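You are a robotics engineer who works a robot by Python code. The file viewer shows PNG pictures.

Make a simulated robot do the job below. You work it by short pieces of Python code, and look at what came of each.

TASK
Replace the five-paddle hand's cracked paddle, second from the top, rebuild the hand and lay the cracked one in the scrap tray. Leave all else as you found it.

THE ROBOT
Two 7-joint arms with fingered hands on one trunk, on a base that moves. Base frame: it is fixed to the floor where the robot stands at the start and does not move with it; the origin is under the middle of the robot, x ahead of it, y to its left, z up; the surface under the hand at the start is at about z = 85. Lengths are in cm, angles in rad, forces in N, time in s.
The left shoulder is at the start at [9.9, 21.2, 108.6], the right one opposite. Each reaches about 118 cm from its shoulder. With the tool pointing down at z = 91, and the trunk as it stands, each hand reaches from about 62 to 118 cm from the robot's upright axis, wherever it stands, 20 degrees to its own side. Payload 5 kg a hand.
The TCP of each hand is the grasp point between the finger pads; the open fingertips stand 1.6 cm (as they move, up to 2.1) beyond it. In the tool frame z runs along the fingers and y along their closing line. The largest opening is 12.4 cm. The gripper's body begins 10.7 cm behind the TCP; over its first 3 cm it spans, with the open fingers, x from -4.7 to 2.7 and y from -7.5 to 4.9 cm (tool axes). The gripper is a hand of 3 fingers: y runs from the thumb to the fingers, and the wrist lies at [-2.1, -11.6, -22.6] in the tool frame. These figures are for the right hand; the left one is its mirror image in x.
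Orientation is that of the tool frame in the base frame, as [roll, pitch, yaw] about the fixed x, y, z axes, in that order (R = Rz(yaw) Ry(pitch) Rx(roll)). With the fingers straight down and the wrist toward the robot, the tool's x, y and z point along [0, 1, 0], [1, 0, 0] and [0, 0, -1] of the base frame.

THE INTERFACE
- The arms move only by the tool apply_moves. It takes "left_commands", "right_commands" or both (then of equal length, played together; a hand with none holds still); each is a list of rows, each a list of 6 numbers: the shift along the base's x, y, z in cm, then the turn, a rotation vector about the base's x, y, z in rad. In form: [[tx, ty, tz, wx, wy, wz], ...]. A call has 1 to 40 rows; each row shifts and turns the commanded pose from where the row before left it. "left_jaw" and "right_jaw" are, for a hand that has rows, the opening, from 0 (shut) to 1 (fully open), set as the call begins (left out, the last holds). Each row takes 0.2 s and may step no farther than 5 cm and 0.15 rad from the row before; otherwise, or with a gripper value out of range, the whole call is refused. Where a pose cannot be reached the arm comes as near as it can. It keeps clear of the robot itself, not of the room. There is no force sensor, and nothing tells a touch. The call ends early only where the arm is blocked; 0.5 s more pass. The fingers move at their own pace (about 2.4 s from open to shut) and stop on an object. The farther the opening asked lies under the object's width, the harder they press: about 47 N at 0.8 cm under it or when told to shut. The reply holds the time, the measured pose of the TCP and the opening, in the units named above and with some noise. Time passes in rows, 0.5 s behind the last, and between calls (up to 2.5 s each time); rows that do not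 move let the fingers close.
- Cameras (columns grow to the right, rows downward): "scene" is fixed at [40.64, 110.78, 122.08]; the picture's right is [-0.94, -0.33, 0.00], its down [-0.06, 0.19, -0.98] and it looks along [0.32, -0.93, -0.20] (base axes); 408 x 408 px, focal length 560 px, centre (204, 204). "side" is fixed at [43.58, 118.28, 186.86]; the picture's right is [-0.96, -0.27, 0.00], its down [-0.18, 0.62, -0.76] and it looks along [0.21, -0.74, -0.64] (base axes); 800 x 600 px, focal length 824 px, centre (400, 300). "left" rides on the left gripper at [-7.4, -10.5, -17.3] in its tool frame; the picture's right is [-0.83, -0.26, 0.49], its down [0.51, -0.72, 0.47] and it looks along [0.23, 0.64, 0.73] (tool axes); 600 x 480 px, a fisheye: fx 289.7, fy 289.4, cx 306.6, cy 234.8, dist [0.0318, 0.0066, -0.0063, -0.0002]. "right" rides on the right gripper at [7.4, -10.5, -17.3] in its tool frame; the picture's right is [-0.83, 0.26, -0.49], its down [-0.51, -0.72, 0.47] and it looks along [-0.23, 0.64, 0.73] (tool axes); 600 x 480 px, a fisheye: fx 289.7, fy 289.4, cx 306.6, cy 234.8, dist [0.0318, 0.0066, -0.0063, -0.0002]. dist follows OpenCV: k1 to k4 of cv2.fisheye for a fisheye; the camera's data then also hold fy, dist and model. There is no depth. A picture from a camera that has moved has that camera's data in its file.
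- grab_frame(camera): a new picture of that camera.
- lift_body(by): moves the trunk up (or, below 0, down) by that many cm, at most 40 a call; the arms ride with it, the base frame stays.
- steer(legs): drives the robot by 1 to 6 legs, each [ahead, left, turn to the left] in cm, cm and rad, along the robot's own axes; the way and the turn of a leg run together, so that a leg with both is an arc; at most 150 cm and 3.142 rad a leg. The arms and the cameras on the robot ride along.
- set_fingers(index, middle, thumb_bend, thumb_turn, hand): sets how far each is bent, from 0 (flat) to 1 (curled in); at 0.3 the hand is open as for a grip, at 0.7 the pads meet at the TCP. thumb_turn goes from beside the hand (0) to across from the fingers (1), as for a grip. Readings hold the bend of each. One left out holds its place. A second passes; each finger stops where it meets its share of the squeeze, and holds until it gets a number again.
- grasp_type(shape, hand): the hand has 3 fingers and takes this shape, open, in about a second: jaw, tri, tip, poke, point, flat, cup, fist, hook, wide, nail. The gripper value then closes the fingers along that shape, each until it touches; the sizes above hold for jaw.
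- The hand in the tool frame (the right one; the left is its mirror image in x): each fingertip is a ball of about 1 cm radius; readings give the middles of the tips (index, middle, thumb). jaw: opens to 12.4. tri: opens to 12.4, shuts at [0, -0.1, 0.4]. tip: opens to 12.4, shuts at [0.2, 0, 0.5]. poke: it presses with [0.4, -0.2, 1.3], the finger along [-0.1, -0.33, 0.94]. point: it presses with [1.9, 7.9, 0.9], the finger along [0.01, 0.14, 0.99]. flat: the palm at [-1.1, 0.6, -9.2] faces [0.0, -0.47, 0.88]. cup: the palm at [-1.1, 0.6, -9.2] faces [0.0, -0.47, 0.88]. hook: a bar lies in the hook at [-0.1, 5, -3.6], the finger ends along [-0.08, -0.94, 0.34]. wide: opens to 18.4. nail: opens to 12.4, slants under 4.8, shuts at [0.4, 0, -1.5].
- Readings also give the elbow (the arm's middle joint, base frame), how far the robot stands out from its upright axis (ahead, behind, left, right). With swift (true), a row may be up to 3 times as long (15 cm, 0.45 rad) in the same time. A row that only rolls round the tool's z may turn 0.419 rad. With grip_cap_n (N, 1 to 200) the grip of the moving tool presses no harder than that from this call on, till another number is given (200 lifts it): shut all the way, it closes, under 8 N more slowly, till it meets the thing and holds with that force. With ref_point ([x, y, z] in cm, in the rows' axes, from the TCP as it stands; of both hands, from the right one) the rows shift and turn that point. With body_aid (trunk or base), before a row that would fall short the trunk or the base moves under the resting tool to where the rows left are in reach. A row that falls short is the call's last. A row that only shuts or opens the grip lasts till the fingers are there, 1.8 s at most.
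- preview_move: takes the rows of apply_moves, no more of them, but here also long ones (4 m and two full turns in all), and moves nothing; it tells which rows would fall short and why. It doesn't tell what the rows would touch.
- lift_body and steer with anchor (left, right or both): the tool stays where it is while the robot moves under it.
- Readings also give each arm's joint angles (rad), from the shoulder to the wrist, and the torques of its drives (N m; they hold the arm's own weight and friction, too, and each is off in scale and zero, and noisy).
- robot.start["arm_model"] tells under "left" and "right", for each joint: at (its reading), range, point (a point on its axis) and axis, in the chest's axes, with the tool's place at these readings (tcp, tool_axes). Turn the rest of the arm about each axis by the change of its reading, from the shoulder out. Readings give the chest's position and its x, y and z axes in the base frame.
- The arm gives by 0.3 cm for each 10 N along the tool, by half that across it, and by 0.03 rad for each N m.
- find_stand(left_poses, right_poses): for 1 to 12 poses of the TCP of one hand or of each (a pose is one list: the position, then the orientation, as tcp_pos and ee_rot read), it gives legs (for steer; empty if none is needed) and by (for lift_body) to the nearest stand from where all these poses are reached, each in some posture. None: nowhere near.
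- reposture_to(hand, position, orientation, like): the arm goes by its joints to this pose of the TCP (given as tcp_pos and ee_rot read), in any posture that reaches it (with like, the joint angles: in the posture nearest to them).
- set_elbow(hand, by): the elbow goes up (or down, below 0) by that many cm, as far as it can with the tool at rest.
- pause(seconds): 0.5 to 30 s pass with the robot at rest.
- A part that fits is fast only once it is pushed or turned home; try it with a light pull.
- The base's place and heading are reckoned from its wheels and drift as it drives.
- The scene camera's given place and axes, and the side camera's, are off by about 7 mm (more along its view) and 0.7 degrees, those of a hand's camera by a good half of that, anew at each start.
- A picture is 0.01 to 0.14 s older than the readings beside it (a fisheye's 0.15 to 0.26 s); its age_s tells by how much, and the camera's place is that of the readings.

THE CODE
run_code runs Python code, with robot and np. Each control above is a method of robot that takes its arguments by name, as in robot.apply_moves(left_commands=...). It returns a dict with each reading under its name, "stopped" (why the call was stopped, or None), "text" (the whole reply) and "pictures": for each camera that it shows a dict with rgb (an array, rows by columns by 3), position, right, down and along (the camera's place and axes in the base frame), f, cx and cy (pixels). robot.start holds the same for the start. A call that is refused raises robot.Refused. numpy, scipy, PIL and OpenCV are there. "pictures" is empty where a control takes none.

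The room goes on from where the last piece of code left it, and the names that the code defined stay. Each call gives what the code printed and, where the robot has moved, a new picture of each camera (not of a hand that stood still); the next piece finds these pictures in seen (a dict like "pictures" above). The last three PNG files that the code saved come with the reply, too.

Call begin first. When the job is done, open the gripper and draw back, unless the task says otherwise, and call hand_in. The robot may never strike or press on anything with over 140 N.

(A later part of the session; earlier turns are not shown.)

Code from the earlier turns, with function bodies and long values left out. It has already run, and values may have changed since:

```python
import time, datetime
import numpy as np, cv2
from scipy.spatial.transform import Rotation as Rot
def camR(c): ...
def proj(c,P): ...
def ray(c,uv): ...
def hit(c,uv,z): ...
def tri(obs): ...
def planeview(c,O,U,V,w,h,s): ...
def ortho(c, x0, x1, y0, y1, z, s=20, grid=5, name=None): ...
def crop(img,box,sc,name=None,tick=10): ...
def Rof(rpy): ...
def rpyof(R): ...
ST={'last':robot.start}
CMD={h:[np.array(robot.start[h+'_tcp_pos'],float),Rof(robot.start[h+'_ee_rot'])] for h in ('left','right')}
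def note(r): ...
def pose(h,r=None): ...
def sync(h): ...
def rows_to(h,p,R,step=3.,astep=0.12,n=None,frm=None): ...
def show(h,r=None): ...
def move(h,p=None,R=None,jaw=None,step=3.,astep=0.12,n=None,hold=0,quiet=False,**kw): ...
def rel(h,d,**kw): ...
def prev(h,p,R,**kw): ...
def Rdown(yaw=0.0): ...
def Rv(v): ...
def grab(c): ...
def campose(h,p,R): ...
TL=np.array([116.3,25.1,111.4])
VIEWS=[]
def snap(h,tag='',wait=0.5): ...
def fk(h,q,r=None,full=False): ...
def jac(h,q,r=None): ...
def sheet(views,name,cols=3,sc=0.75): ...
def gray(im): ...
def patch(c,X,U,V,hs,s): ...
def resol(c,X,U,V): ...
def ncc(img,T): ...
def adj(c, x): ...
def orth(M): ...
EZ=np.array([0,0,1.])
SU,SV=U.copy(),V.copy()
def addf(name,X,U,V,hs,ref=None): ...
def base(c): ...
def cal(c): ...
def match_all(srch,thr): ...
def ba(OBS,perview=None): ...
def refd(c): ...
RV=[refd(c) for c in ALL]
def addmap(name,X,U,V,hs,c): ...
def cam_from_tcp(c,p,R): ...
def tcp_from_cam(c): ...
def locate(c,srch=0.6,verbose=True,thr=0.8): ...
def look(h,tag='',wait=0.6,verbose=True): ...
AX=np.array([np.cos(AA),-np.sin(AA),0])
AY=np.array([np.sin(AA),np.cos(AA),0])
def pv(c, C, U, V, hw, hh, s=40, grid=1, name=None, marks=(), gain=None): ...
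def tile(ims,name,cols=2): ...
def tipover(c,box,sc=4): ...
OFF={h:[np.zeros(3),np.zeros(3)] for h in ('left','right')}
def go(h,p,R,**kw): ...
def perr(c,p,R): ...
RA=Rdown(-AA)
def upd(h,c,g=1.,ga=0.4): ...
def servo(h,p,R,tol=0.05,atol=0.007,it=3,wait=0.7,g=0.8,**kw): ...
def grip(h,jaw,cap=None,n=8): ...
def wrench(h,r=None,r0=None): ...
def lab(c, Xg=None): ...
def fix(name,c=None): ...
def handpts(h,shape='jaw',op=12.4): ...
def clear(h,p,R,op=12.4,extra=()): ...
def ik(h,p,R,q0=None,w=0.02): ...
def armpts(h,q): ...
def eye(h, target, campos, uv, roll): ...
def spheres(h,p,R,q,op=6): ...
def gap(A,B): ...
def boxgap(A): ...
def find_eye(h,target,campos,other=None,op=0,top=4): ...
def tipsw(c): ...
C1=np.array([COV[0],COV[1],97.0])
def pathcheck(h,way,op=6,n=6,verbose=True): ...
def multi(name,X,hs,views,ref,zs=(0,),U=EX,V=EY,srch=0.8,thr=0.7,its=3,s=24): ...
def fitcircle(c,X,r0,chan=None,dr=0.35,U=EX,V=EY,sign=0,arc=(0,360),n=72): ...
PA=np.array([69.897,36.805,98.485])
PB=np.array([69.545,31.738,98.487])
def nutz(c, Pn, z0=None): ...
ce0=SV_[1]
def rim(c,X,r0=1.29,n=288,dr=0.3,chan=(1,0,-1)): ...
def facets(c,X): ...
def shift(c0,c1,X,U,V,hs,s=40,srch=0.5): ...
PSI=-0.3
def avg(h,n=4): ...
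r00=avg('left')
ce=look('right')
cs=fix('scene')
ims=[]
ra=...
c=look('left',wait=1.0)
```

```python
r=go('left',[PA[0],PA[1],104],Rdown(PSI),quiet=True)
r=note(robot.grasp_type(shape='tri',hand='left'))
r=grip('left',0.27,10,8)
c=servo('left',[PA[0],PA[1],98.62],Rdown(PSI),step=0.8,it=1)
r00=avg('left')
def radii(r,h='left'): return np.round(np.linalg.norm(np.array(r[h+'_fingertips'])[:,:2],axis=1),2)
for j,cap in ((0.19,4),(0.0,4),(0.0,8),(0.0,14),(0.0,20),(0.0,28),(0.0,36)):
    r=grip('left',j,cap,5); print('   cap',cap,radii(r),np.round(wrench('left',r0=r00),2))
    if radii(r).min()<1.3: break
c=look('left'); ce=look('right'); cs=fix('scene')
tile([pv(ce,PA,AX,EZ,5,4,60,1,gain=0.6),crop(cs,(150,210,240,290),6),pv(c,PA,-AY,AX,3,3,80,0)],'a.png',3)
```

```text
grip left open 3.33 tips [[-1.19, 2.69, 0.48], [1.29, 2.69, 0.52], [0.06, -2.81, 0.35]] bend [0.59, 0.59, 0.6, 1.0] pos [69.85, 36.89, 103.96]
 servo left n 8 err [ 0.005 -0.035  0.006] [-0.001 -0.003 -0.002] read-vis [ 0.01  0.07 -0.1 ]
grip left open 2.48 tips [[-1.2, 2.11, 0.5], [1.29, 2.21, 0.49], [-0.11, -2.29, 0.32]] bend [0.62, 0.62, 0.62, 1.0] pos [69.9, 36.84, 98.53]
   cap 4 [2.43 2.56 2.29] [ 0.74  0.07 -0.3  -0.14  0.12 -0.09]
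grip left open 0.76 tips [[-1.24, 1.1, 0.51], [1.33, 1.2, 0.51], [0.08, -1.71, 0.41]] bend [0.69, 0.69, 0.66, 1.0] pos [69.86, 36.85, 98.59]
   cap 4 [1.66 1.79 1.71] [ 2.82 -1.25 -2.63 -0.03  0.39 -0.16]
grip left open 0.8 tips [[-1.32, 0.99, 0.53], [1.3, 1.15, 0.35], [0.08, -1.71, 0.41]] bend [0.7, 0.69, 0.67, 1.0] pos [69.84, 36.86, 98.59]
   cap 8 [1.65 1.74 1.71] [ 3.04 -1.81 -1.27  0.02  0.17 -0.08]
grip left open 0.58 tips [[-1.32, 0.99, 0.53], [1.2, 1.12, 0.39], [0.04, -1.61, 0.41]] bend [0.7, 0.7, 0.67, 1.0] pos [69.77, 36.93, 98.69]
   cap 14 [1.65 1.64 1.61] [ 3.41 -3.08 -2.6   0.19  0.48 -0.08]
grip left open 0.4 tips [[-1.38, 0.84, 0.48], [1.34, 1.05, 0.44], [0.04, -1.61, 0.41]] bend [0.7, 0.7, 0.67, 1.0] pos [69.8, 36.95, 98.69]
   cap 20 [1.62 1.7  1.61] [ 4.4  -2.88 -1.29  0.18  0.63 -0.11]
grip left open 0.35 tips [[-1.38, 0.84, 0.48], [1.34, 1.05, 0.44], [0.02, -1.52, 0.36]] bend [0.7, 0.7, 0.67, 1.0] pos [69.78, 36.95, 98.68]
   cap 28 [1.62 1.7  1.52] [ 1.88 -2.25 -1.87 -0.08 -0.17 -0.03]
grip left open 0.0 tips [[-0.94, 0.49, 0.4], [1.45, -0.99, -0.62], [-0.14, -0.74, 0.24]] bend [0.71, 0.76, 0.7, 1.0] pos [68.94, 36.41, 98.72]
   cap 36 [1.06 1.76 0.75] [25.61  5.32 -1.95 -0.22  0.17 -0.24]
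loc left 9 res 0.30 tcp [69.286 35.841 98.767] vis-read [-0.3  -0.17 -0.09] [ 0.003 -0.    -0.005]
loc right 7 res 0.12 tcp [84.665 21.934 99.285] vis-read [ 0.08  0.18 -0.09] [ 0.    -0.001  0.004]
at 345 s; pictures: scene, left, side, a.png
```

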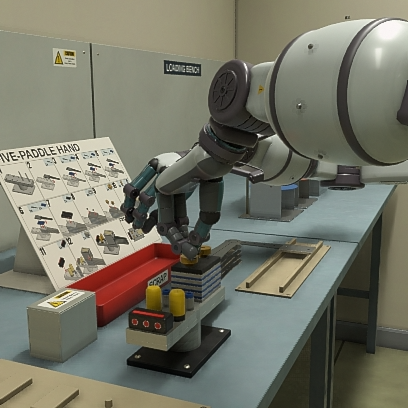

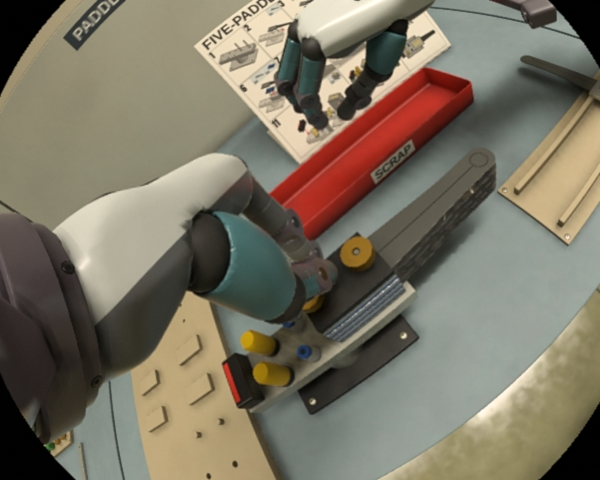

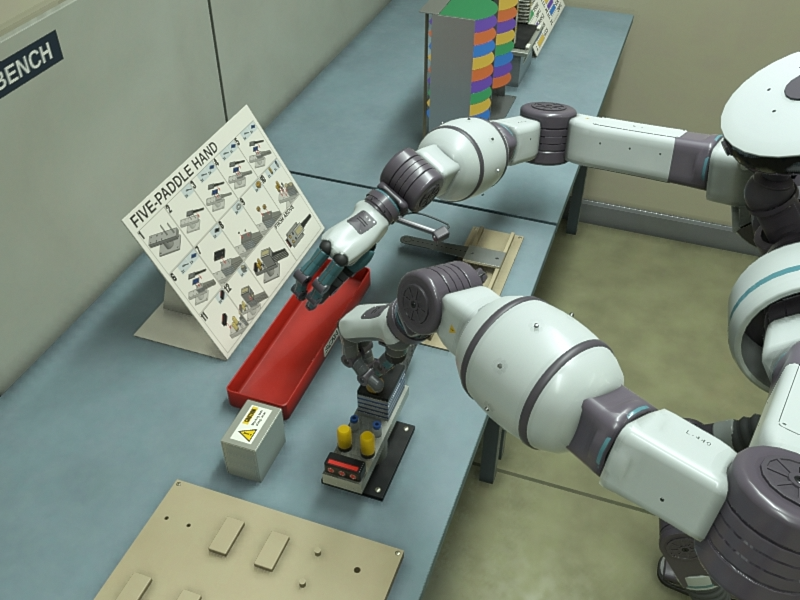

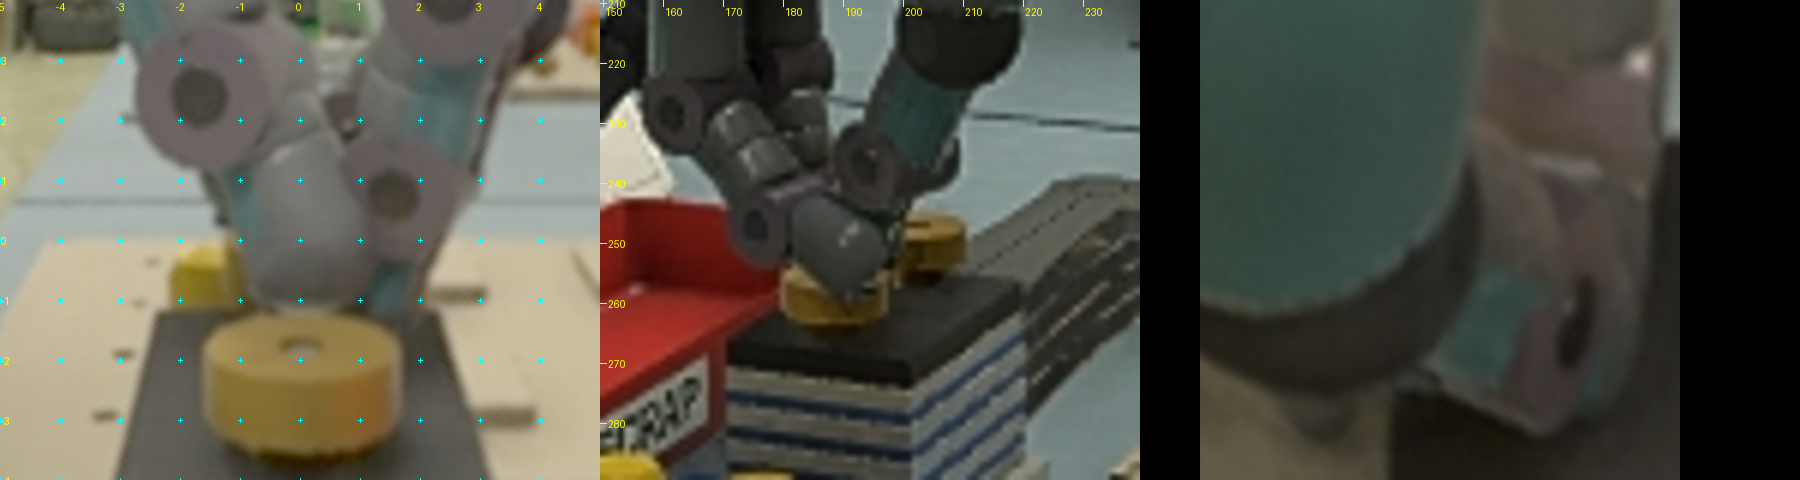

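```python
r=grip('left',0.3,10,8)
r=rel('left',[0,0,3],quiet=True,step=1)
r=go('left',[76,44,104],RA,quiet=True)
c=look('left',wait=1.0); ce=look('right')
print(facets(c,PA),facets(c,PB))
print('A',shift(ce0,ce,PA+[0,0,0.1],AX,EZ,0.45),'B',shift(ce0,ce,PB,AX,EZ,0.6))
tile([pv(c,C1,-AY,AX,6,4.5,55),pv(ce,C1,AX,EZ,5,4.5,55,1,gain=0.7)],'a.png')
```

```text
grip left open 3.94 tips [[-1.26, 2.97, 0.48], [1.23, 2.86, 0.47], [-0.05, -2.99, 0.26]] bend [0.58, 0.58, 0.56, 1.0] pos [69.84, 36.81, 98.61]
loc left 10 res 0.07 tcp [ 76.056  44.017 104.044] vis-read [ 0.05  0.07 -0.05] [-0.001 -0.001 -0.001]
loc right 7 res 0.14 tcp [84.707 21.856 99.265] vis-read [-0.05 -0.07 -0.07] [-0.     0.001  0.003]
(12, np.float64(0.0113), np.float64(-5.4), array([69.897, 36.791, 98.485])) (12, np.float64(0.0109), np.float64(-3.8), array([69.533, 31.729, 98.487]))
A (0.989, np.float64(0.011), np.float64(0.022)) B (0.986, np.float64(0.014), np.float64(0.009))
at 352 s; pictures: scene, left, side, a.png
```

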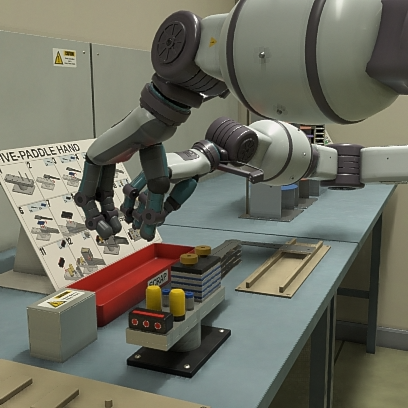

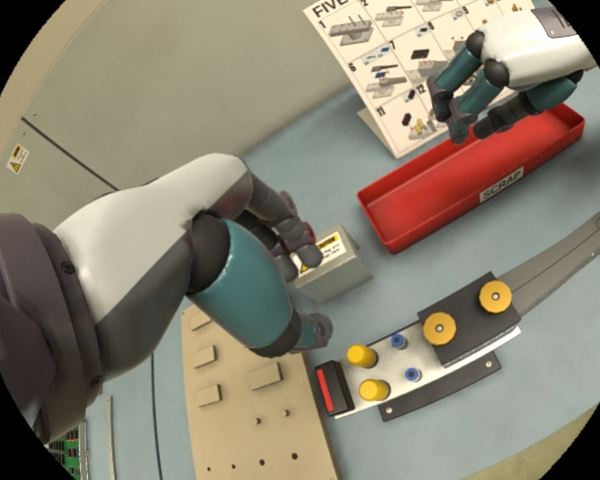

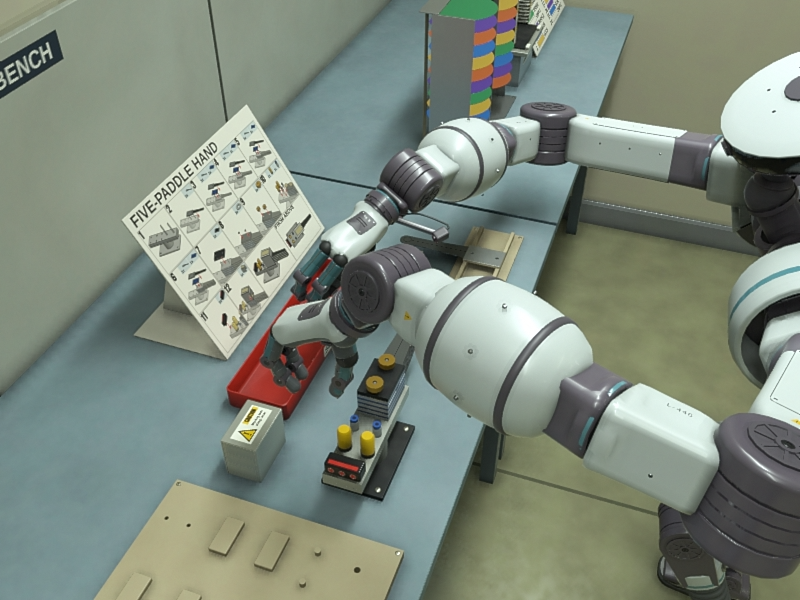

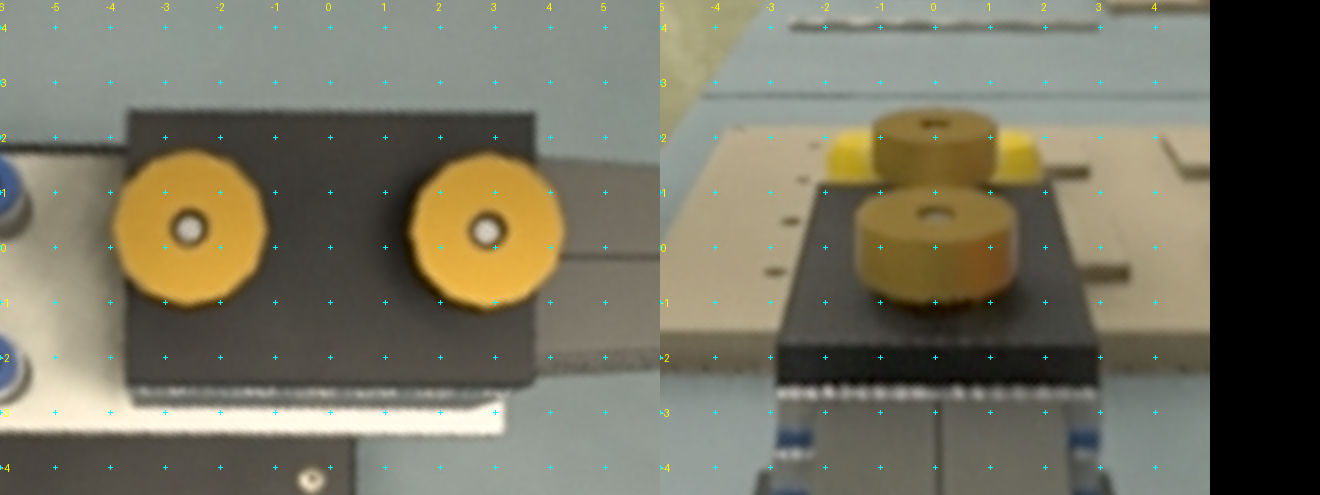

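```python
def nutgrip(Pn,psi,z,caps=(4,10,17,24),it=1):
    go('left',[Pn[0],Pn[1],z+3.5],Rdown(psi),jaw=0.27,quiet=True)
    c=servo('left',[Pn[0],Pn[1],z],Rdown(psi),step=0.9,it=it)
    r00=avg('left',3)
    grip('left',0.19,4,3)
    for cap in caps:
        r=note(robot.apply_moves(left_commands=[[0]*6]*4,left_jaw=0.,grip_cap_n=cap)); print('   cap',cap,radii(r),r['left_opening'],np.round(wrench('left',r0=r00),2))
        if radii(r).min()<1.3: print('too deep'); break
    return r00
def nutcheck():
    r=grip('left',0.3,10,6)
    r=rel('left',[0,0,3],quiet=True,step=1)
    r=go('left',[76,44,104],RA,quiet=True)
    c=look('left',wait=1.0,verbose=False); ce=look('right',verbose=False)
    print(facets(c,PA),facets(c,PB))
    print('A',shift(ce0,ce,PA+[0,0,0.1],AX,EZ,0.45),'B',shift(ce0,ce,PB,AX,EZ,0.6))
    return c,ce
r00=nutgrip(PA,PSI,98.6)
ra=avg('left'); print('before',np.round(wrench('left',ra,r00),2),ra['left_fingertips'],ra['left_tcp_pos'],ra['left_ee_rot'])
for k in range(3):
    r=move('left',None,Rv([0,0,0.09])@CMD['left'][1],quiet=True)
    ra=avg('left',3); print(np.round(wrench('left',ra,r00),2),ra['left_fingertips'],ra['left_opening'],ra['left_tcp_pos'],np.round(Rot.from_matrix(pose('left')[1]@CMD['left'][1].T).as_rotvec(),3))
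c,ce=nutcheck()
```

```text
servo left n 8 err [-0.003 -0.079  0.018] [ 0.001 -0.002  0.002] read-vis [-0.07  0.03  0.03]
 servo left n 8 err [-0.027  0.02   0.015] [ 0.    -0.001  0.001] read-vis [ 0.1   0.09 -0.02]
grip left open 2.53 tips [[-1.2, 2.33, 0.53], [1.13, 2.05, 0.51], [0.03, -2.2, 0.25]] bend [0.61, 0.63, 0.62, 1.0] pos [69.93, 36.92, 98.62]
   cap 4 [1.76 1.79 1.75] 0.38 [-1.3  -1.15 -1.75 -0.11 -0.38  0.11]
   cap 10 [1.76 1.69 1.51] 0.48 [ 2.88 -4.66 -2.09  0.3   0.39  0.13]
   cap 17 [1.71 1.56 1.51] 0.47 [ 2.63 -1.5  -0.09 -0.39  0.   -0.1 ]
   cap 24 [1.63 1.56 1.51] 0.35 [ 3.22 -5.51 -2.83 -0.04  0.83 -0.18]
before [ 2.82 -6.28 -3.96  0.16  0.19  0.11] [[-1.42, 1.13, 0.56], [1.23, 0.96, 0.51], [-0.02, -1.53, 0.41]] [69.68, 36.93, 98.69] [3.142, -0.003, 1.274]
[ 3.41 -6.51 -2.82  0.37  0.25  0.24] [[-1.42, 1.13, 0.56], [1.26, 1.02, 0.4], [0.0, -1.48, 0.48]] 0.31 [69.67, 36.94, 98.71] [-0.     0.001 -0.003]
[ 1.88 -4.81 -3.18  0.33 -0.29  0.31] [[-1.42, 1.13, 0.56], [1.17, 0.84, 0.33], [0.0, -1.48, 0.48]] 0.32 [69.66, 36.94, 98.71] [ 0.001 -0.004  0.001]
[ 3.91 -3.95 -3.2   0.07 -0.4   0.16] [[-1.32, 1.08, 0.46], [1.21, 1.02, 0.39], [0.0, -1.48, 0.48]] 0.27 [69.71, 36.88, 98.72] [ 0.001 -0.007 -0.002]
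grip left open 3.68 tips [[-1.18, 2.79, 0.5], [1.33, 2.85, 0.56], [0.01, -2.97, 0.41]] bend [0.58, 0.58, 0.58, 1.0] pos [69.9, 36.83, 98.63]
(12, np.float64(0.0106), np.float64(-10.9), array([69.902, 36.806, 98.485])) (12, np.float64(0.0109), np.float64(-3.3), array([69.539, 31.744, 98.487]))
A (0.991, np.float64(0.014), np.float64(0.021)) B (0.987, np.float64(0.019), np.float64(0.013))
at 384 s; pictures: scene, side
```

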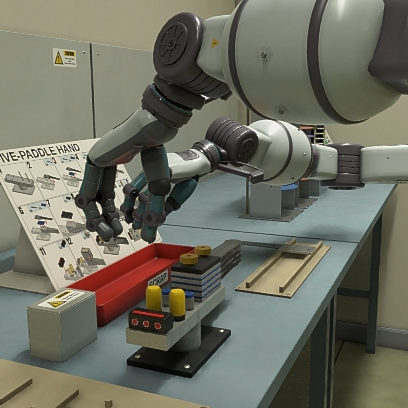

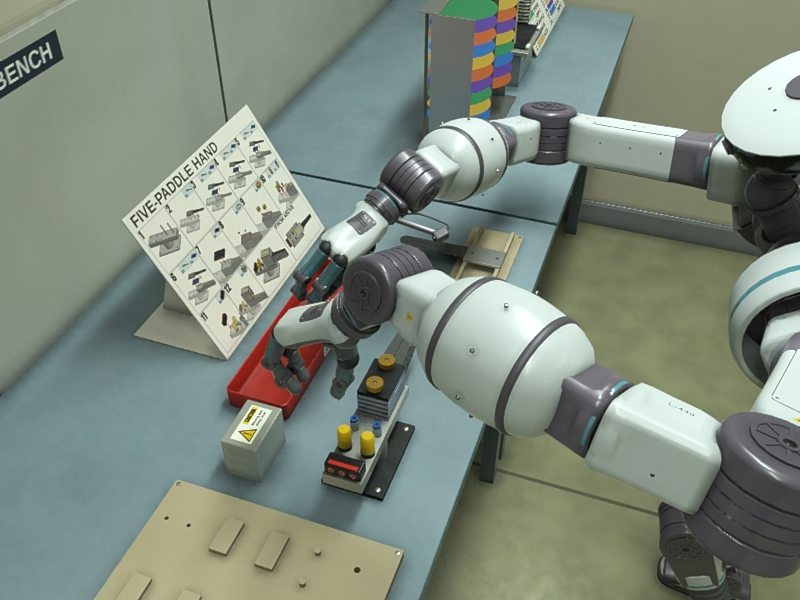

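```python
def arcphase(c,X,a0,a1,plot=None):
    Xc,r,e=fitcircle(c,X,0.3,[1,0,-1],dr=0.2,sign=1)
    g=c['rgb'].astype(np.float32)@np.array([1,0.5,-1],np.float32)
    th=np.radians(np.arange(a0,a1,1.)); rr=np.linspace(1.05,1.5,46); D=np.c_[np.cos(th),np.sin(th),0*th]
    uv=proj(c,np.asarray(X)+rr[None,:,None]*D[:,None,:]).astype(np.float32); pr=cv2.remap(g,uv[...,0],uv[...,1],cv2.INTER_CUBIC)
    d=np.maximum(-np.diff(pr,axis=1),0); d=np.maximum(d-0.3*d.max(1,keepdims=True),0)+1e-9
    re=(d*(rr[1:]+rr[:-1])/2).sum(1)/d.sum(1); t=th-th.mean()
    A=np.c_[np.ones_like(t),t,t*t,np.cos(12*th),np.sin(12*th)]; x=np.linalg.lstsq(A,re,rcond=None)[0]
    return round(np.hypot(x[3],x[4]),4),round(np.degrees(np.arctan2(x[4],x[3])/12),1),round(np.std(re-A@x),4)
for i,c in enumerate(VIEWS):
    if c['h']=='left' and 'vp' in c and np.linalg.norm(c['vp'][:2]-PA[:2])<0.5 and c['vp'][2]<99.3:
        y=np.degrees(rpyof(c['vR'])[2]-np.pi/2); op=np.linalg.norm(c['tips'][2,:2])
        print(i,'yaw %.1f z %.2f thumb %.2f'%(y,c['vp'][2],op),arcphase(c,PA,y-135,y-65))
```

```text
70 yaw -34.6 z 98.63 thumb 2.93 (np.float64(0.0186), np.float64(-5.5), np.float64(0.0118))
71 yaw -34.6 z 98.73 thumb 1.83 (np.float64(0.0143), np.float64(-11.3), np.float64(0.0172))
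73 yaw -28.6 z 98.75 thumb 1.87 (np.float64(0.0154), np.float64(-8.1), np.float64(0.0145))
74 yaw -22.9 z 98.73 thumb 1.75 (np.float64(0.0129), np.float64(2.2), np.float64(0.0133))
75 yaw -17.4 z 98.74 thumb 1.81 (np.float64(0.0196), np.float64(2.1), np.float64(0.016))
76 yaw -11.7 z 98.73 thumb 1.81 (np.float64(0.0164), np.float64(7.0), np.float64(0.0149))
77 yaw 5.7 z 98.78 thumb 1.80 (np.float64(0.0055), np.float64(-5.1), np.float64(0.023))
78 yaw 22.7 z 98.75 thumb 1.83 (np.float64(0.0156), np.float64(13.0), np.float64(0.0296))
79 yaw 40.2 z 98.77 thumb 1.80 (np.float64(0.0201), np.float64(-4.7), np.float64(0.0165))
83 yaw -3.7 z 98.56 thumb 2.87 (np.float64(0.0174), np.float64(-4.8), np.float64(0.009))
84 yaw -3.7 z 98.52 thumb 2.87 (np.float64(0.0189), np.float64(-4.7), np.float64(0.0098))
85 yaw -3.7 z 98.63 thumb 2.87 (np.float64(0.0138), np.float64(-5.6), np.float64(0.007))
86 yaw -3.7 z 98.66 thumb 1.47 (np.float64(0.0234), np.float64(5.6), np.float64(0.0229))
87 yaw -3.7 z 98.70 thumb 1.47 (np.float64(0.0195), np.float64(6.8), np.float64(0.025))
88 yaw -3.7 z 98.75 thumb 1.47 (np.float64(0.0126), np.float64(5.3), np.float64(0.0256))
89 yaw -3.7 z 98.86 thumb 1.47 (np.float64(0.0165), np.float64(3.3), np.float64(0.0254))
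91 yaw -3.7 z 98.97 thumb 1.47 (np.float64(0.01), np.float64(2.3), np.float64(0.0307))
92 yaw -3.6 z 99.19 thumb 1.08 (np.float64(0.0152), np.float64(-5.3), np.float64(0.0248))
96 yaw -17.2 z 98.55 thumb 2.95 (np.float64(0.0122), np.float64(7.2), np.float64(0.0101))
97 yaw -17.2 z 98.55 thumb 2.95 (np.float64(0.0168), np.float64(9.0), np.float64(0.0094))
98 yaw -17.2 z 98.80 thumb 1.68 (np.float64(0.0151), np.float64(11.0), np.float64(0.013))
100 yaw -17.2 z 98.81 thumb 1.70 (np.float64(0.019), np.float64(4.2), np.float64(0.0144))
101 yaw -12.3 z 98.79 thumb 1.70 (np.float64(0.0205), np.float64(8.6), np.float64(0.0131))
102 yaw -7.0 z 98.80 thumb 1.70 (np.float64(0.0202), np.float64(12.2), np.float64(0.0139))
103 yaw -1.7 z 98.82 thumb 1.60 (np.float64(0.022), np.float64(-10.5), np.float64(0.0103))
105 yaw -17.3 z 98.63 thumb 2.81 (np.float64(0.005), np.float64(-7.7), np.float64(0.0067))
110 yaw -17.1 z 98.62 thumb 2.63 (np.float64(0.0144), np.float64(-3.0), np.float64(0.01))
111 yaw -17.1 z 98.62 thumb 2.63 (np.float64(0.0063), np.float64(-4.9), np.float64(0.0066))
at 384 s; pictures: none, as the robot has not moved
```

```python
def stroke(Pn,z,a0,a1,cap=8,dz=0.,back=True):
    h='left'
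    go(h,[Pn[0],Pn[1],z],Rdown(a0),jaw=0.28,quiet=True,step=1.0,astep=0.149,hold=1)
    note(robot.apply_moves(left_commands=[[0]*6]*2,left_jaw=0.19,grip_cap_n=cap))
    r=note(robot.apply_moves(left_commands=[[0]*6]*3,left_jaw=0.05,grip_cap_n=cap)); ra=radii(r)
    r=go(h,[Pn[0],Pn[1],z+dz],Rdown(a1),quiet=True,astep=0.149); rb=radii(r); pz=r['left_tcp_pos']
    print('stroke',ra,rb,pz,r['left_opening'])
    note(robot.apply_moves(left_commands=[[0]*6]*3,left_jaw=0.28))
    if back:
        rel(h,[0,0,2.0],quiet=True,step=1.0)
        go(h,[Pn[0],Pn[1],z+2.0],Rdown(a0),quiet=True,astep=0.149)
go('left',[PA[0],PA[1],102],Rdown(-0.7),jaw=0.28,quiet=True)
for k in range(3):
    stroke(PA,98.65,-0.7,1.3)
    ce=look('right',verbose=False); print('A',shift(ce0,ce,PA+[0,0,0.1],AX,EZ,0.45),'B',shift(ce0,ce,PB,AX,EZ,0.6))
c,ce=nutcheck()
tile([pv(ce0,PA,AX,EZ,3,3,100,0.5,gain=0.6),pv(ce,PA,AX,EZ,3,3,100,0.5,gain=0.6)],'a.png',2)
```

```text
stroke [1.75 2.03 2.03] [1.66 1.72 1.64] [69.93, 36.84, 98.56] 1.19
A (0.974, np.float64(0.03), np.float64(0.044)) B (0.967, np.float64(0.009), np.float64(0.006))
stroke [1.82 1.97 1.59] [1.82 1.97 1.63] [69.81, 36.79, 98.76] 1.11
A (0.966, np.float64(0.012), np.float64(0.082)) B (0.97, np.float64(0.008), np.float64(0.007))
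stroke [1.81 1.83 1.6 ] [1.75 1.76 1.75] [69.84, 36.79, 98.74] 1.05
A (0.956, np.float64(0.017), np.float64(0.107)) B (0.941, np.float64(0.012), np.float64(-0.0))
grip left open 3.69 tips [[-1.31, 2.81, 0.47], [1.23, 2.79, 0.52], [0.04, -2.84, 0.35]] bend [0.58, 0.58, 0.58, 1.0] pos [69.84, 36.81, 100.61]
(12, np.float64(0.0098), np.float64(2.9), array([69.924, 36.8  , 98.485])) (12, np.float64(0.0116), np.float64(1.2), array([69.541, 31.737, 98.487]))
A (0.955, np.float64(0.002), np.float64(0.1)) B (0.962, np.float64(0.011), np.float64(0.001))
at 435 s; pictures: scene, side, a.png
```

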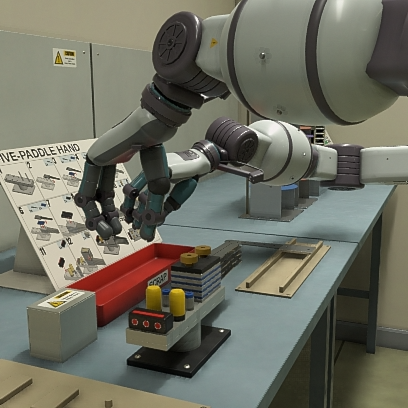

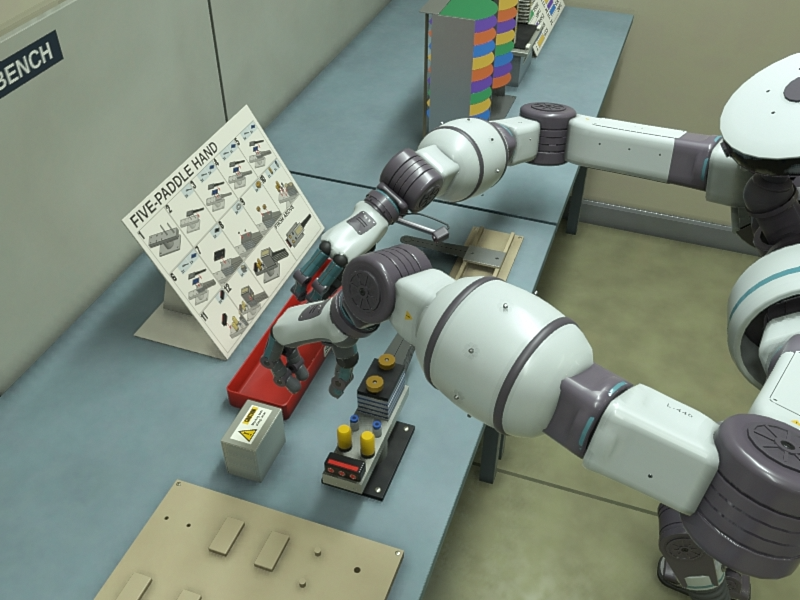

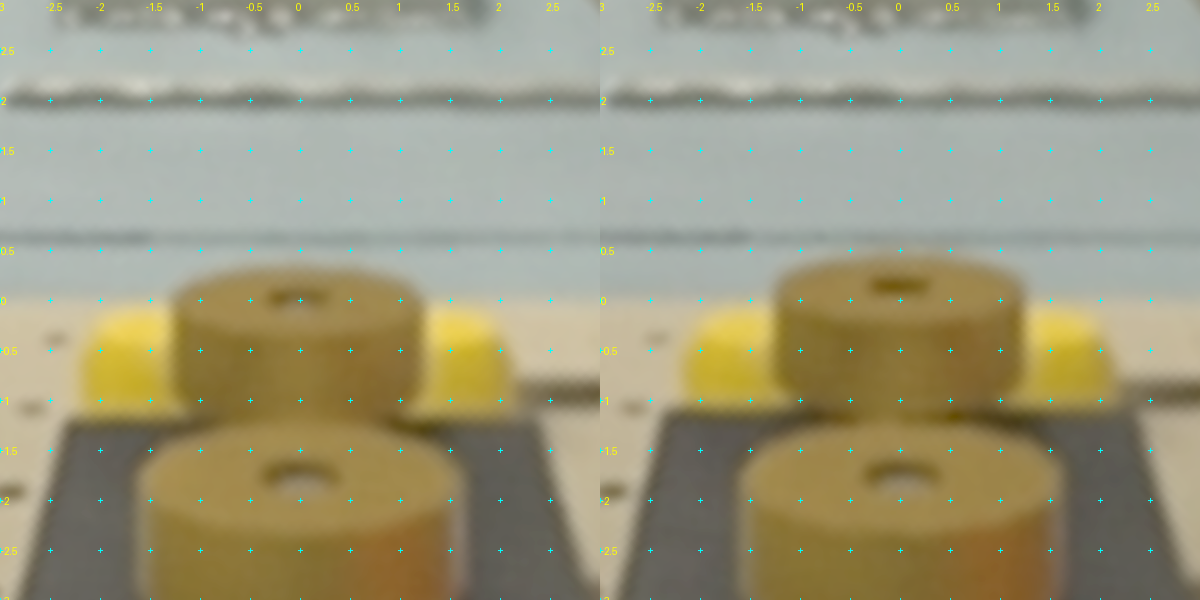

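```python
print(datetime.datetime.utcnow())
r=rel('right',[0,-4,0.])
ceR=look('right',wait=1.5)
def topz(c,Pn,z0,hw=0.7):
    # silhouette of the far rim of the nut's top against the paler ground
    X=np.array([Pn[0],Pn[1],0.]); d=X[:2]-c['position'][:2]; d/=np.linalg.norm(d); d=np.r_[d,0]; u=np.cross(d,EZ)
    zs=np.arange(z0-0.35,z0+0.5,0.01); out=[]
    g=c['rgb'].astype(np.float32)@np.array([1,0,-1],np.float32)
    for a in np.linspace(-0.5,0.5,11):
        Pp=X+u*a+d*np.sqrt(1.28**2-a*a)+zs[:,None]*EZ
        uv=proj(c,Pp).astype(np.float32)[None]; pr=cv2.remap(g,uv[...,0],uv[...,1],cv2.INTER_CUBIC)[0]
        dd=np.maximum(-np.diff(pr),0); dd=np.maximum(dd-0.3*dd.max(),0)+1e-9; out.append((dd*(zs[1:]+zs[:-1])/2).sum()/dd.sum())
    return round(float(np.median(out)),3)
print(topz(ce0,PA,98.5),topz(ce,PA,98.6),topz(ceR,PA,98.6))
ZA0=topz(ce0,PA,98.5)
def stroke(Pn,z,a0,a1,cap=7,dz=0.,back=True,op=0.25,up=2.0):
    h='left'
    go(h,[Pn[0],Pn[1],z],Rdown(a0),jaw=op,quiet=True,step=1.0,astep=0.149)
    r=note(robot.apply_moves(left_commands=[[0]*6]*4,left_jaw=0.07,grip_cap_n=cap)); ra=radii(r)
    r=go(h,[Pn[0],Pn[1],z+dz],Rdown(a1),quiet=True,astep=0.149); rb=radii(r); pz=r['left_tcp_pos']
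    print('stroke',ra,rb,pz,r['left_opening'],end=' ')
    if back:
        note(robot.apply_moves(left_commands=[[0]*6]*3,left_jaw=op))
        rel(h,[0,0,up],quiet=True,step=1.0)
        go(h,[Pn[0],Pn[1],z+up],Rdown(a0),quiet=True,astep=0.149)
    return r
pathcheck('left',[([PA[0],PA[1],101],Rdown(-0.6)),([PA[0],PA[1],101],Rdown(2.05))],3)
go('left',[PA[0],PA[1],102],Rdown(-0.6),jaw=0.25,quiet=True)
rise=0.1
for k in range(4):
    stroke(PA,98.62+rise,-0.6,2.05,dz=0.04,up=2.5)
    ce=look('right',verbose=False,wait=0.5); rise=topz(ce,PA,ZA0+rise)-ZA0; print('rise',round(rise,3))
tile([pv(ceR,PA,AX,EZ,3,3,100,0.5,gain=0.6),pv(ce,PA,AX,EZ,3,3,100,0.5,gain=0.6)],'a.png',2)
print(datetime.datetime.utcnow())
```

```text
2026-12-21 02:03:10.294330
right t 436.2 pos [84.73 17.7  99.62] rpy [2.601, 0.324, 2.689] open 1.25 err [ 0.08 -0.19  0.1 ] [ 0.002 -0.001 -0.004]
loc right 7 res 0.11 tcp [84.728 17.718 99.43 ] vis-read [-0.01  0.01 -0.19] [-0.001  0.     0.003]
98.489 98.62 98.609
  leg box 1.1 other 13.4 ik 0.00 [-0.04  1.89  0.83  1.91  1.87 -0.97 -0.04]
  leg box 1.1 other 8.0 ik 0.00 [-0.06  2.52  0.6   1.72  1.95 -1.78  2.69]
stroke [1.91 1.81 1.55] [1.8  1.74 1.84] [69.83, 36.72, 98.84] 1.3 rise 0.158
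stroke [1.96 2.03 1.75] [1.76 1.81 1.74] [69.87, 36.79, 98.67] 1.16 rise 0.178
stroke [1.8  1.83 1.7 ] [1.76 1.73 1.88] [69.82, 36.84, 98.75] 0.68 rise 0.21
stroke [1.89 1.87 1.72] [1.71 1.71 1.69] [69.91, 36.78, 98.82] 1.14 rise 0.257
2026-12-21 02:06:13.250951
at 499 s; pictures: scene, right, left, side, a.png
```

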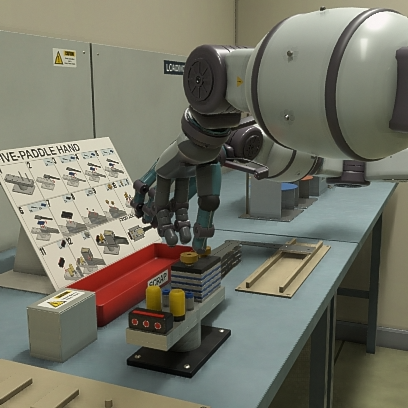

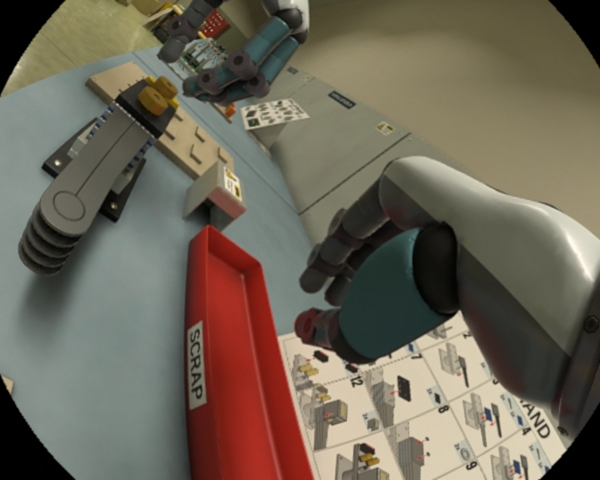

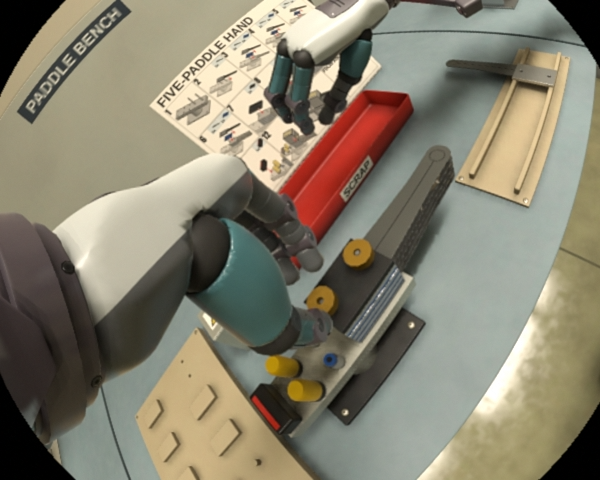

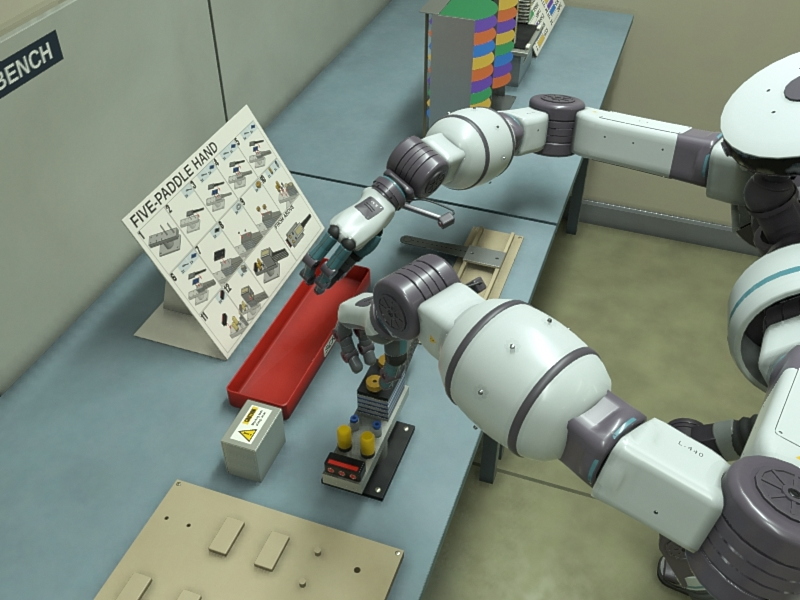

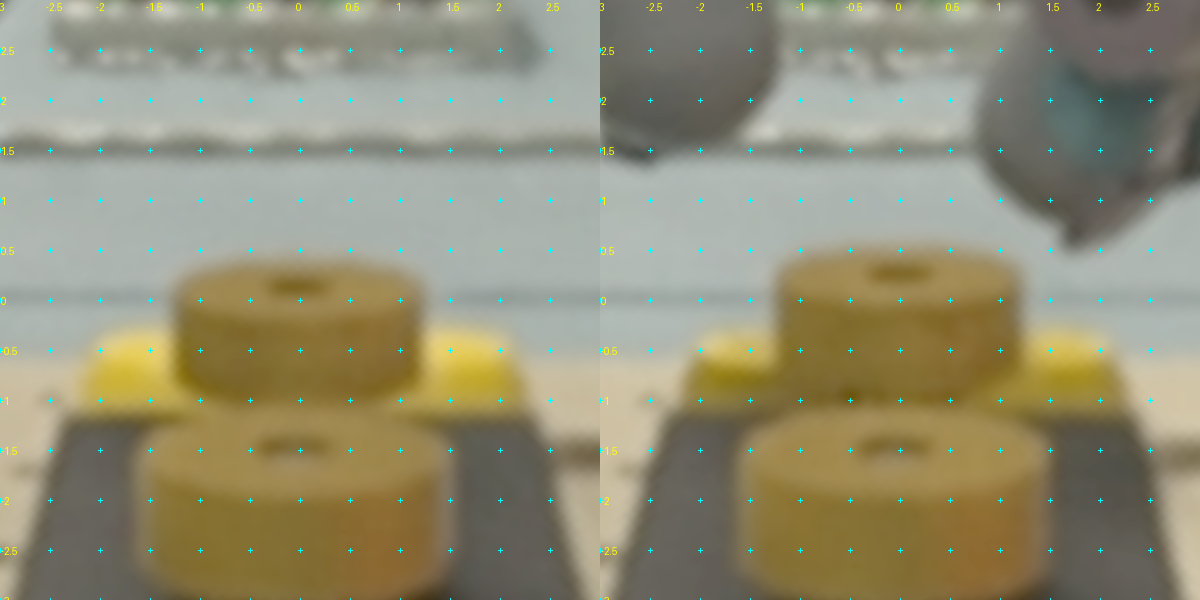

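```python
src10=r'''
def roll(h,ang,per=0.3):
    n=int(np.ceil(abs(ang)/per-1e-9)); ax=-CMD[h][1][:,2]
    r=note(robot.apply_moves(**{h+'_commands':[[0,0,0]+[float(x) for x in ax*ang/n]]*n}))
    CMD[h][1]=Rv(ax*ang)@CMD[h][1]
    if r.get('stopped'): print(r['text'][:400]); sync(h); raise RuntimeError('stopped')
    return r
'''
open('h10.py','w').write(src10); exec(src10)
res=pathcheck('left',[([PA[0],PA[1],101],Rdown(y)) for y in (-1.2,-2.0,-2.5,-1.5,-0.5,0.5,1.5,2.05)],3,n=3)
r=roll('left',-1.9); show('left'); print(r['left_joint angles'])
c=look('left')
```

```text
leg box 1.1 other 13.1 ik 0.00 [-0.24  1.94  1.    1.72  2.28 -1.16 -0.83]
  leg box 1.1 other 13.2 ik 0.00 [-0.41  2.12  1.11  1.48  2.48 -1.61 -1.58]
  leg box 1.1 other 15.3 ik 0.00 [-0.45  2.23  1.13  1.4   2.45 -1.87 -1.98]
  leg box 1.1 other 13.2 ik 0.00 [-0.3   2.01  1.03  1.62  2.41 -1.32 -1.15]
  leg box 1.1 other 13.1 ik 0.00 [ 0.03  1.9   0.75  1.95  1.8  -0.95  0.11]
  leg box 1.1 other 14.4 ik 0.00 [ 0.12  2.1   0.62  2.09  1.35 -1.25  1.44]
  leg box 1.1 other 8.8 ik 0.00 [ 0.05  2.45  0.56  1.91  1.7  -1.59  2.31]
  leg box 1.1 other 8.0 ik 0.00 [-0.05  2.52  0.59  1.73  1.96 -1.78  2.69]
left t 500.7 pos [ 69.86  36.94 101.31] rpy [-3.141, -0.008, -0.928] open 3.26 err [ 0.23  0.01 -0.03] [-0.002 -0.005  0.   ]
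[-0.438, 2.229, 1.114, 1.398, 2.459, -1.869, -1.993]
loc left 5 res 0.17 tcp [ 69.918  36.83  101.275] vis-read [ 0.05 -0.09 -0.03] [-0.002 -0.001 -0.001]
at 501 s; pictures: scene, left, side
```

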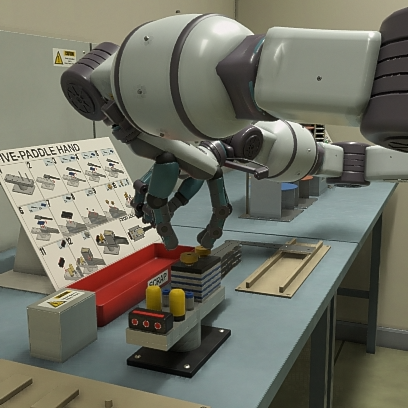

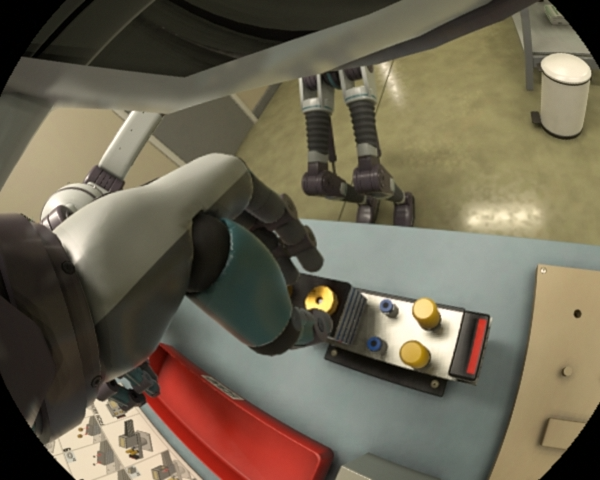

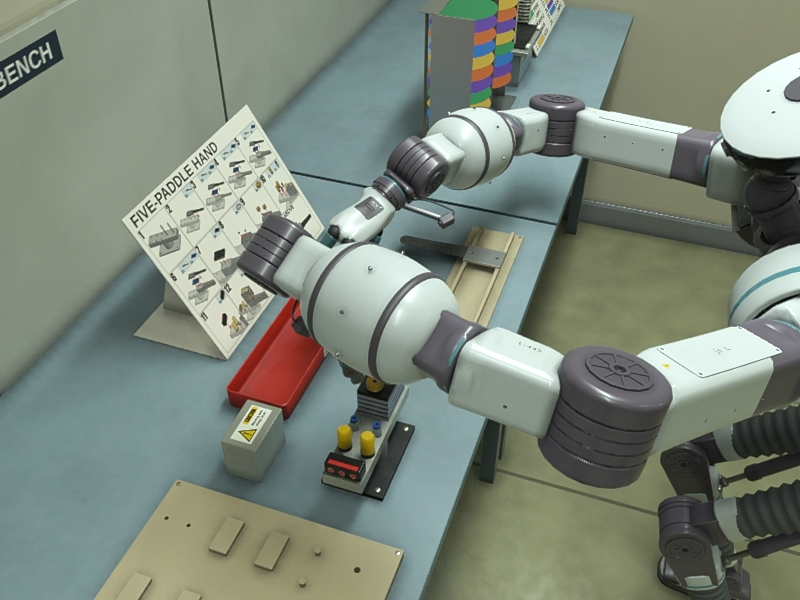

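```python
def stroke2(Pn,z,a0,a1,cap=7,op=0.25,up=2.5,per=0.23,pull=0.,back=True):
    h='left'
    go(h,[Pn[0],Pn[1],z],Rdown(a0),jaw=op,quiet=True,step=1.3,astep=0.149)
    r=note(robot.apply_moves(left_commands=[[0]*6]*3,left_jaw=0.07,grip_cap_n=cap)); ra=radii(r)
    r=roll(h,a1-a0,per); rb=radii(r); pz=r['left_tcp_pos']
    print('stroke',ra,rb,pz,r['left_opening'],end=' ')
    if pull:
        r0=r; r=rel(h,[0,0,pull],quiet=True); F=wrench(h,r,r0); print('pull dz %.2f Fz %.1f'%(r['left_tcp_pos'][2]-pz[2],F[2]),end=' ')
        if F[2]<2.0 and r['left_tcp_pos'][2]-pz[2]>0.7*pull: return 'free?'
    if back:
        note(robot.apply_moves(left_commands=[[0]*6]*2,left_jaw=op))
        rel(h,[0,0,up],quiet=True,step=1.3)
        roll(h,a0-a1,0.4)
    return 'ok'
t0=time.time()
for k in range(5):
    s=stroke2(PA,98.55+rise,-2.5,2.05,pull=0.35)
    if s!='ok': print(s); break
    ce=look('right',verbose=False,wait=0.5); rise=topz(ce,PA,ZA0+rise)-ZA0; print('rise',round(rise,3))
ce=look('right',verbose=False,wait=0.5)
tile([pv(ce,PA,AX,EZ,3,3,80,0.5,gain=0.6),crop(fix('scene'),(150,210,240,290),6)],'a.png',2)
print(time.time()-t0)
```

```text
stroke [2.2  2.15 1.83] [2.   1.99 1.91] [69.92, 36.88, 98.75] 1.58 pull dz 0.04 Fz 5.1 rise 0.343
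stroke [2.09 2.02 2.07] [2.05 2.02 2.07] [69.83, 36.81, 98.96] 1.64 pull dz -0.01 Fz 5.0 rise 0.412
stroke [2.08 2.16 2.1 ] [2.05 2.16 2.01] [69.89, 36.86, 98.84] 1.64 pull dz 0.34 Fz 1.6 free?
48.85935163497925
at 537 s; pictures: scene, left, side, a.png
```

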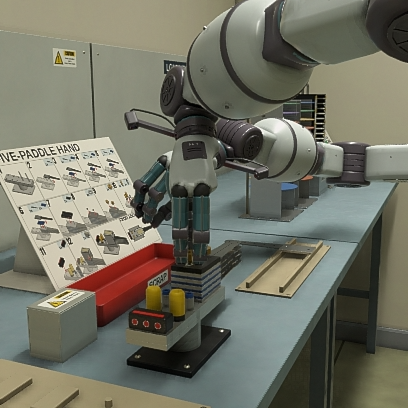

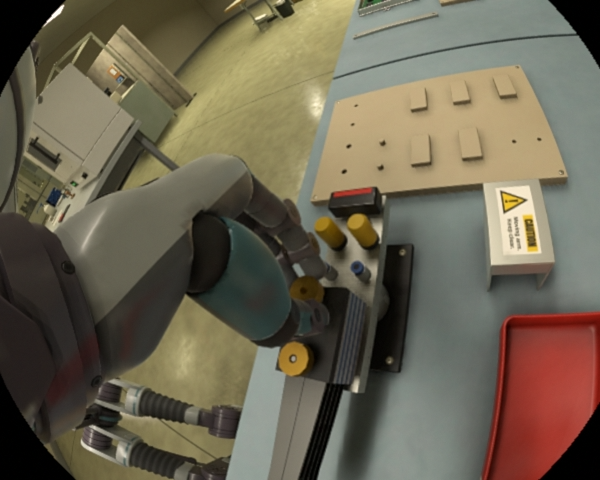

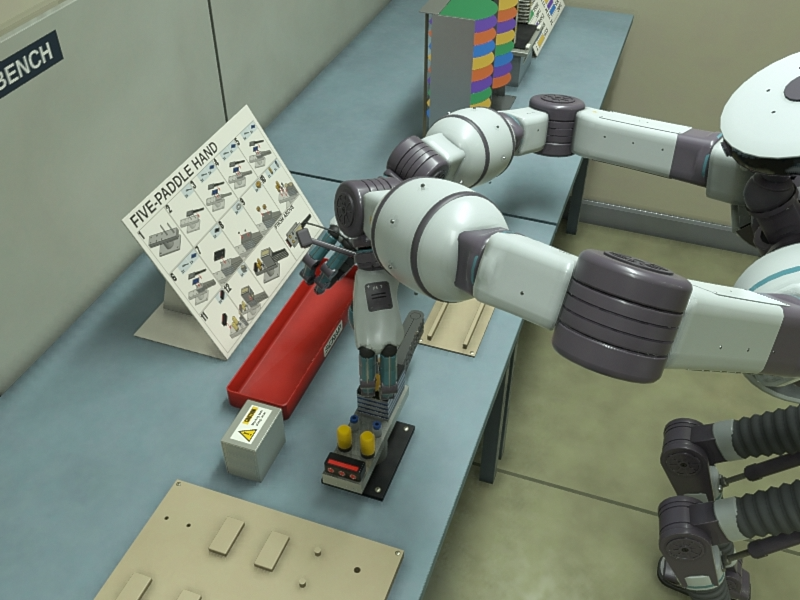

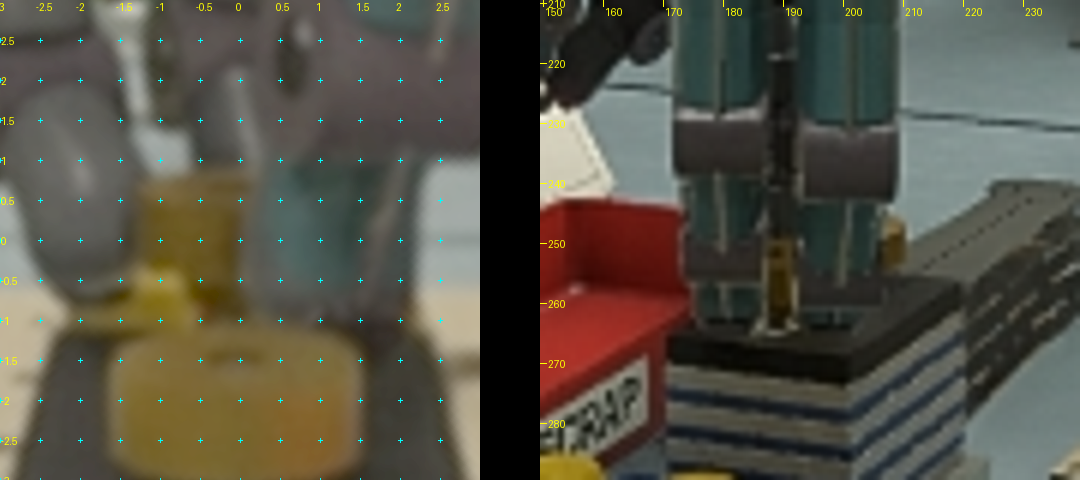

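```python
c1_=look('left'); print(nutz(c1_,PA,99.1))
r0=ST['last']; r=rel('left',[0,0,0.5],step=0.25); print(wrench('left',r,r0),radii(r))
ce=look('right',verbose=False,wait=0.5); c=look('left'); print(nutz(c,PA,99.5),nutz(c,PA,99.0))
tile([pv(ce,PA,AX,EZ,3,3,80,0.5,gain=0.6),crop(c1_,(260,250,360,340),5),crop(c,(260,250,360,340),5)],'a.png',3)
```

```text
loc left 8 res 0.10 tcp [70.005 36.813 99.144] vis-read [ 0.04 -0.09 -0.03] [-0.    -0.001  0.001]
(np.float64(99.158), 0.084, np.float64(0.22))
left t 538.2 pos [69.94 36.84 99.77] rpy [-3.134, -0.002, -2.664] open 1.68 err [ 0.31 -0.09 -0.06] [-0.004 -0.002 -0.002]
[ 1.864 -1.083 -0.203 -0.01   0.571  0.289] [2.05 2.21 2.01]
loc left 7 res 0.07 tcp [70.009 36.803 99.707] vis-read [ 0.06 -0.02 -0.06] [-0.001 -0.002 -0.   ]
(np.float64(99.73), 0.092, np.float64(0.23)) (np.float64(99.418), 0.109, np.float64(0.23))
at 539 s; pictures: scene, left, side, a.png
```

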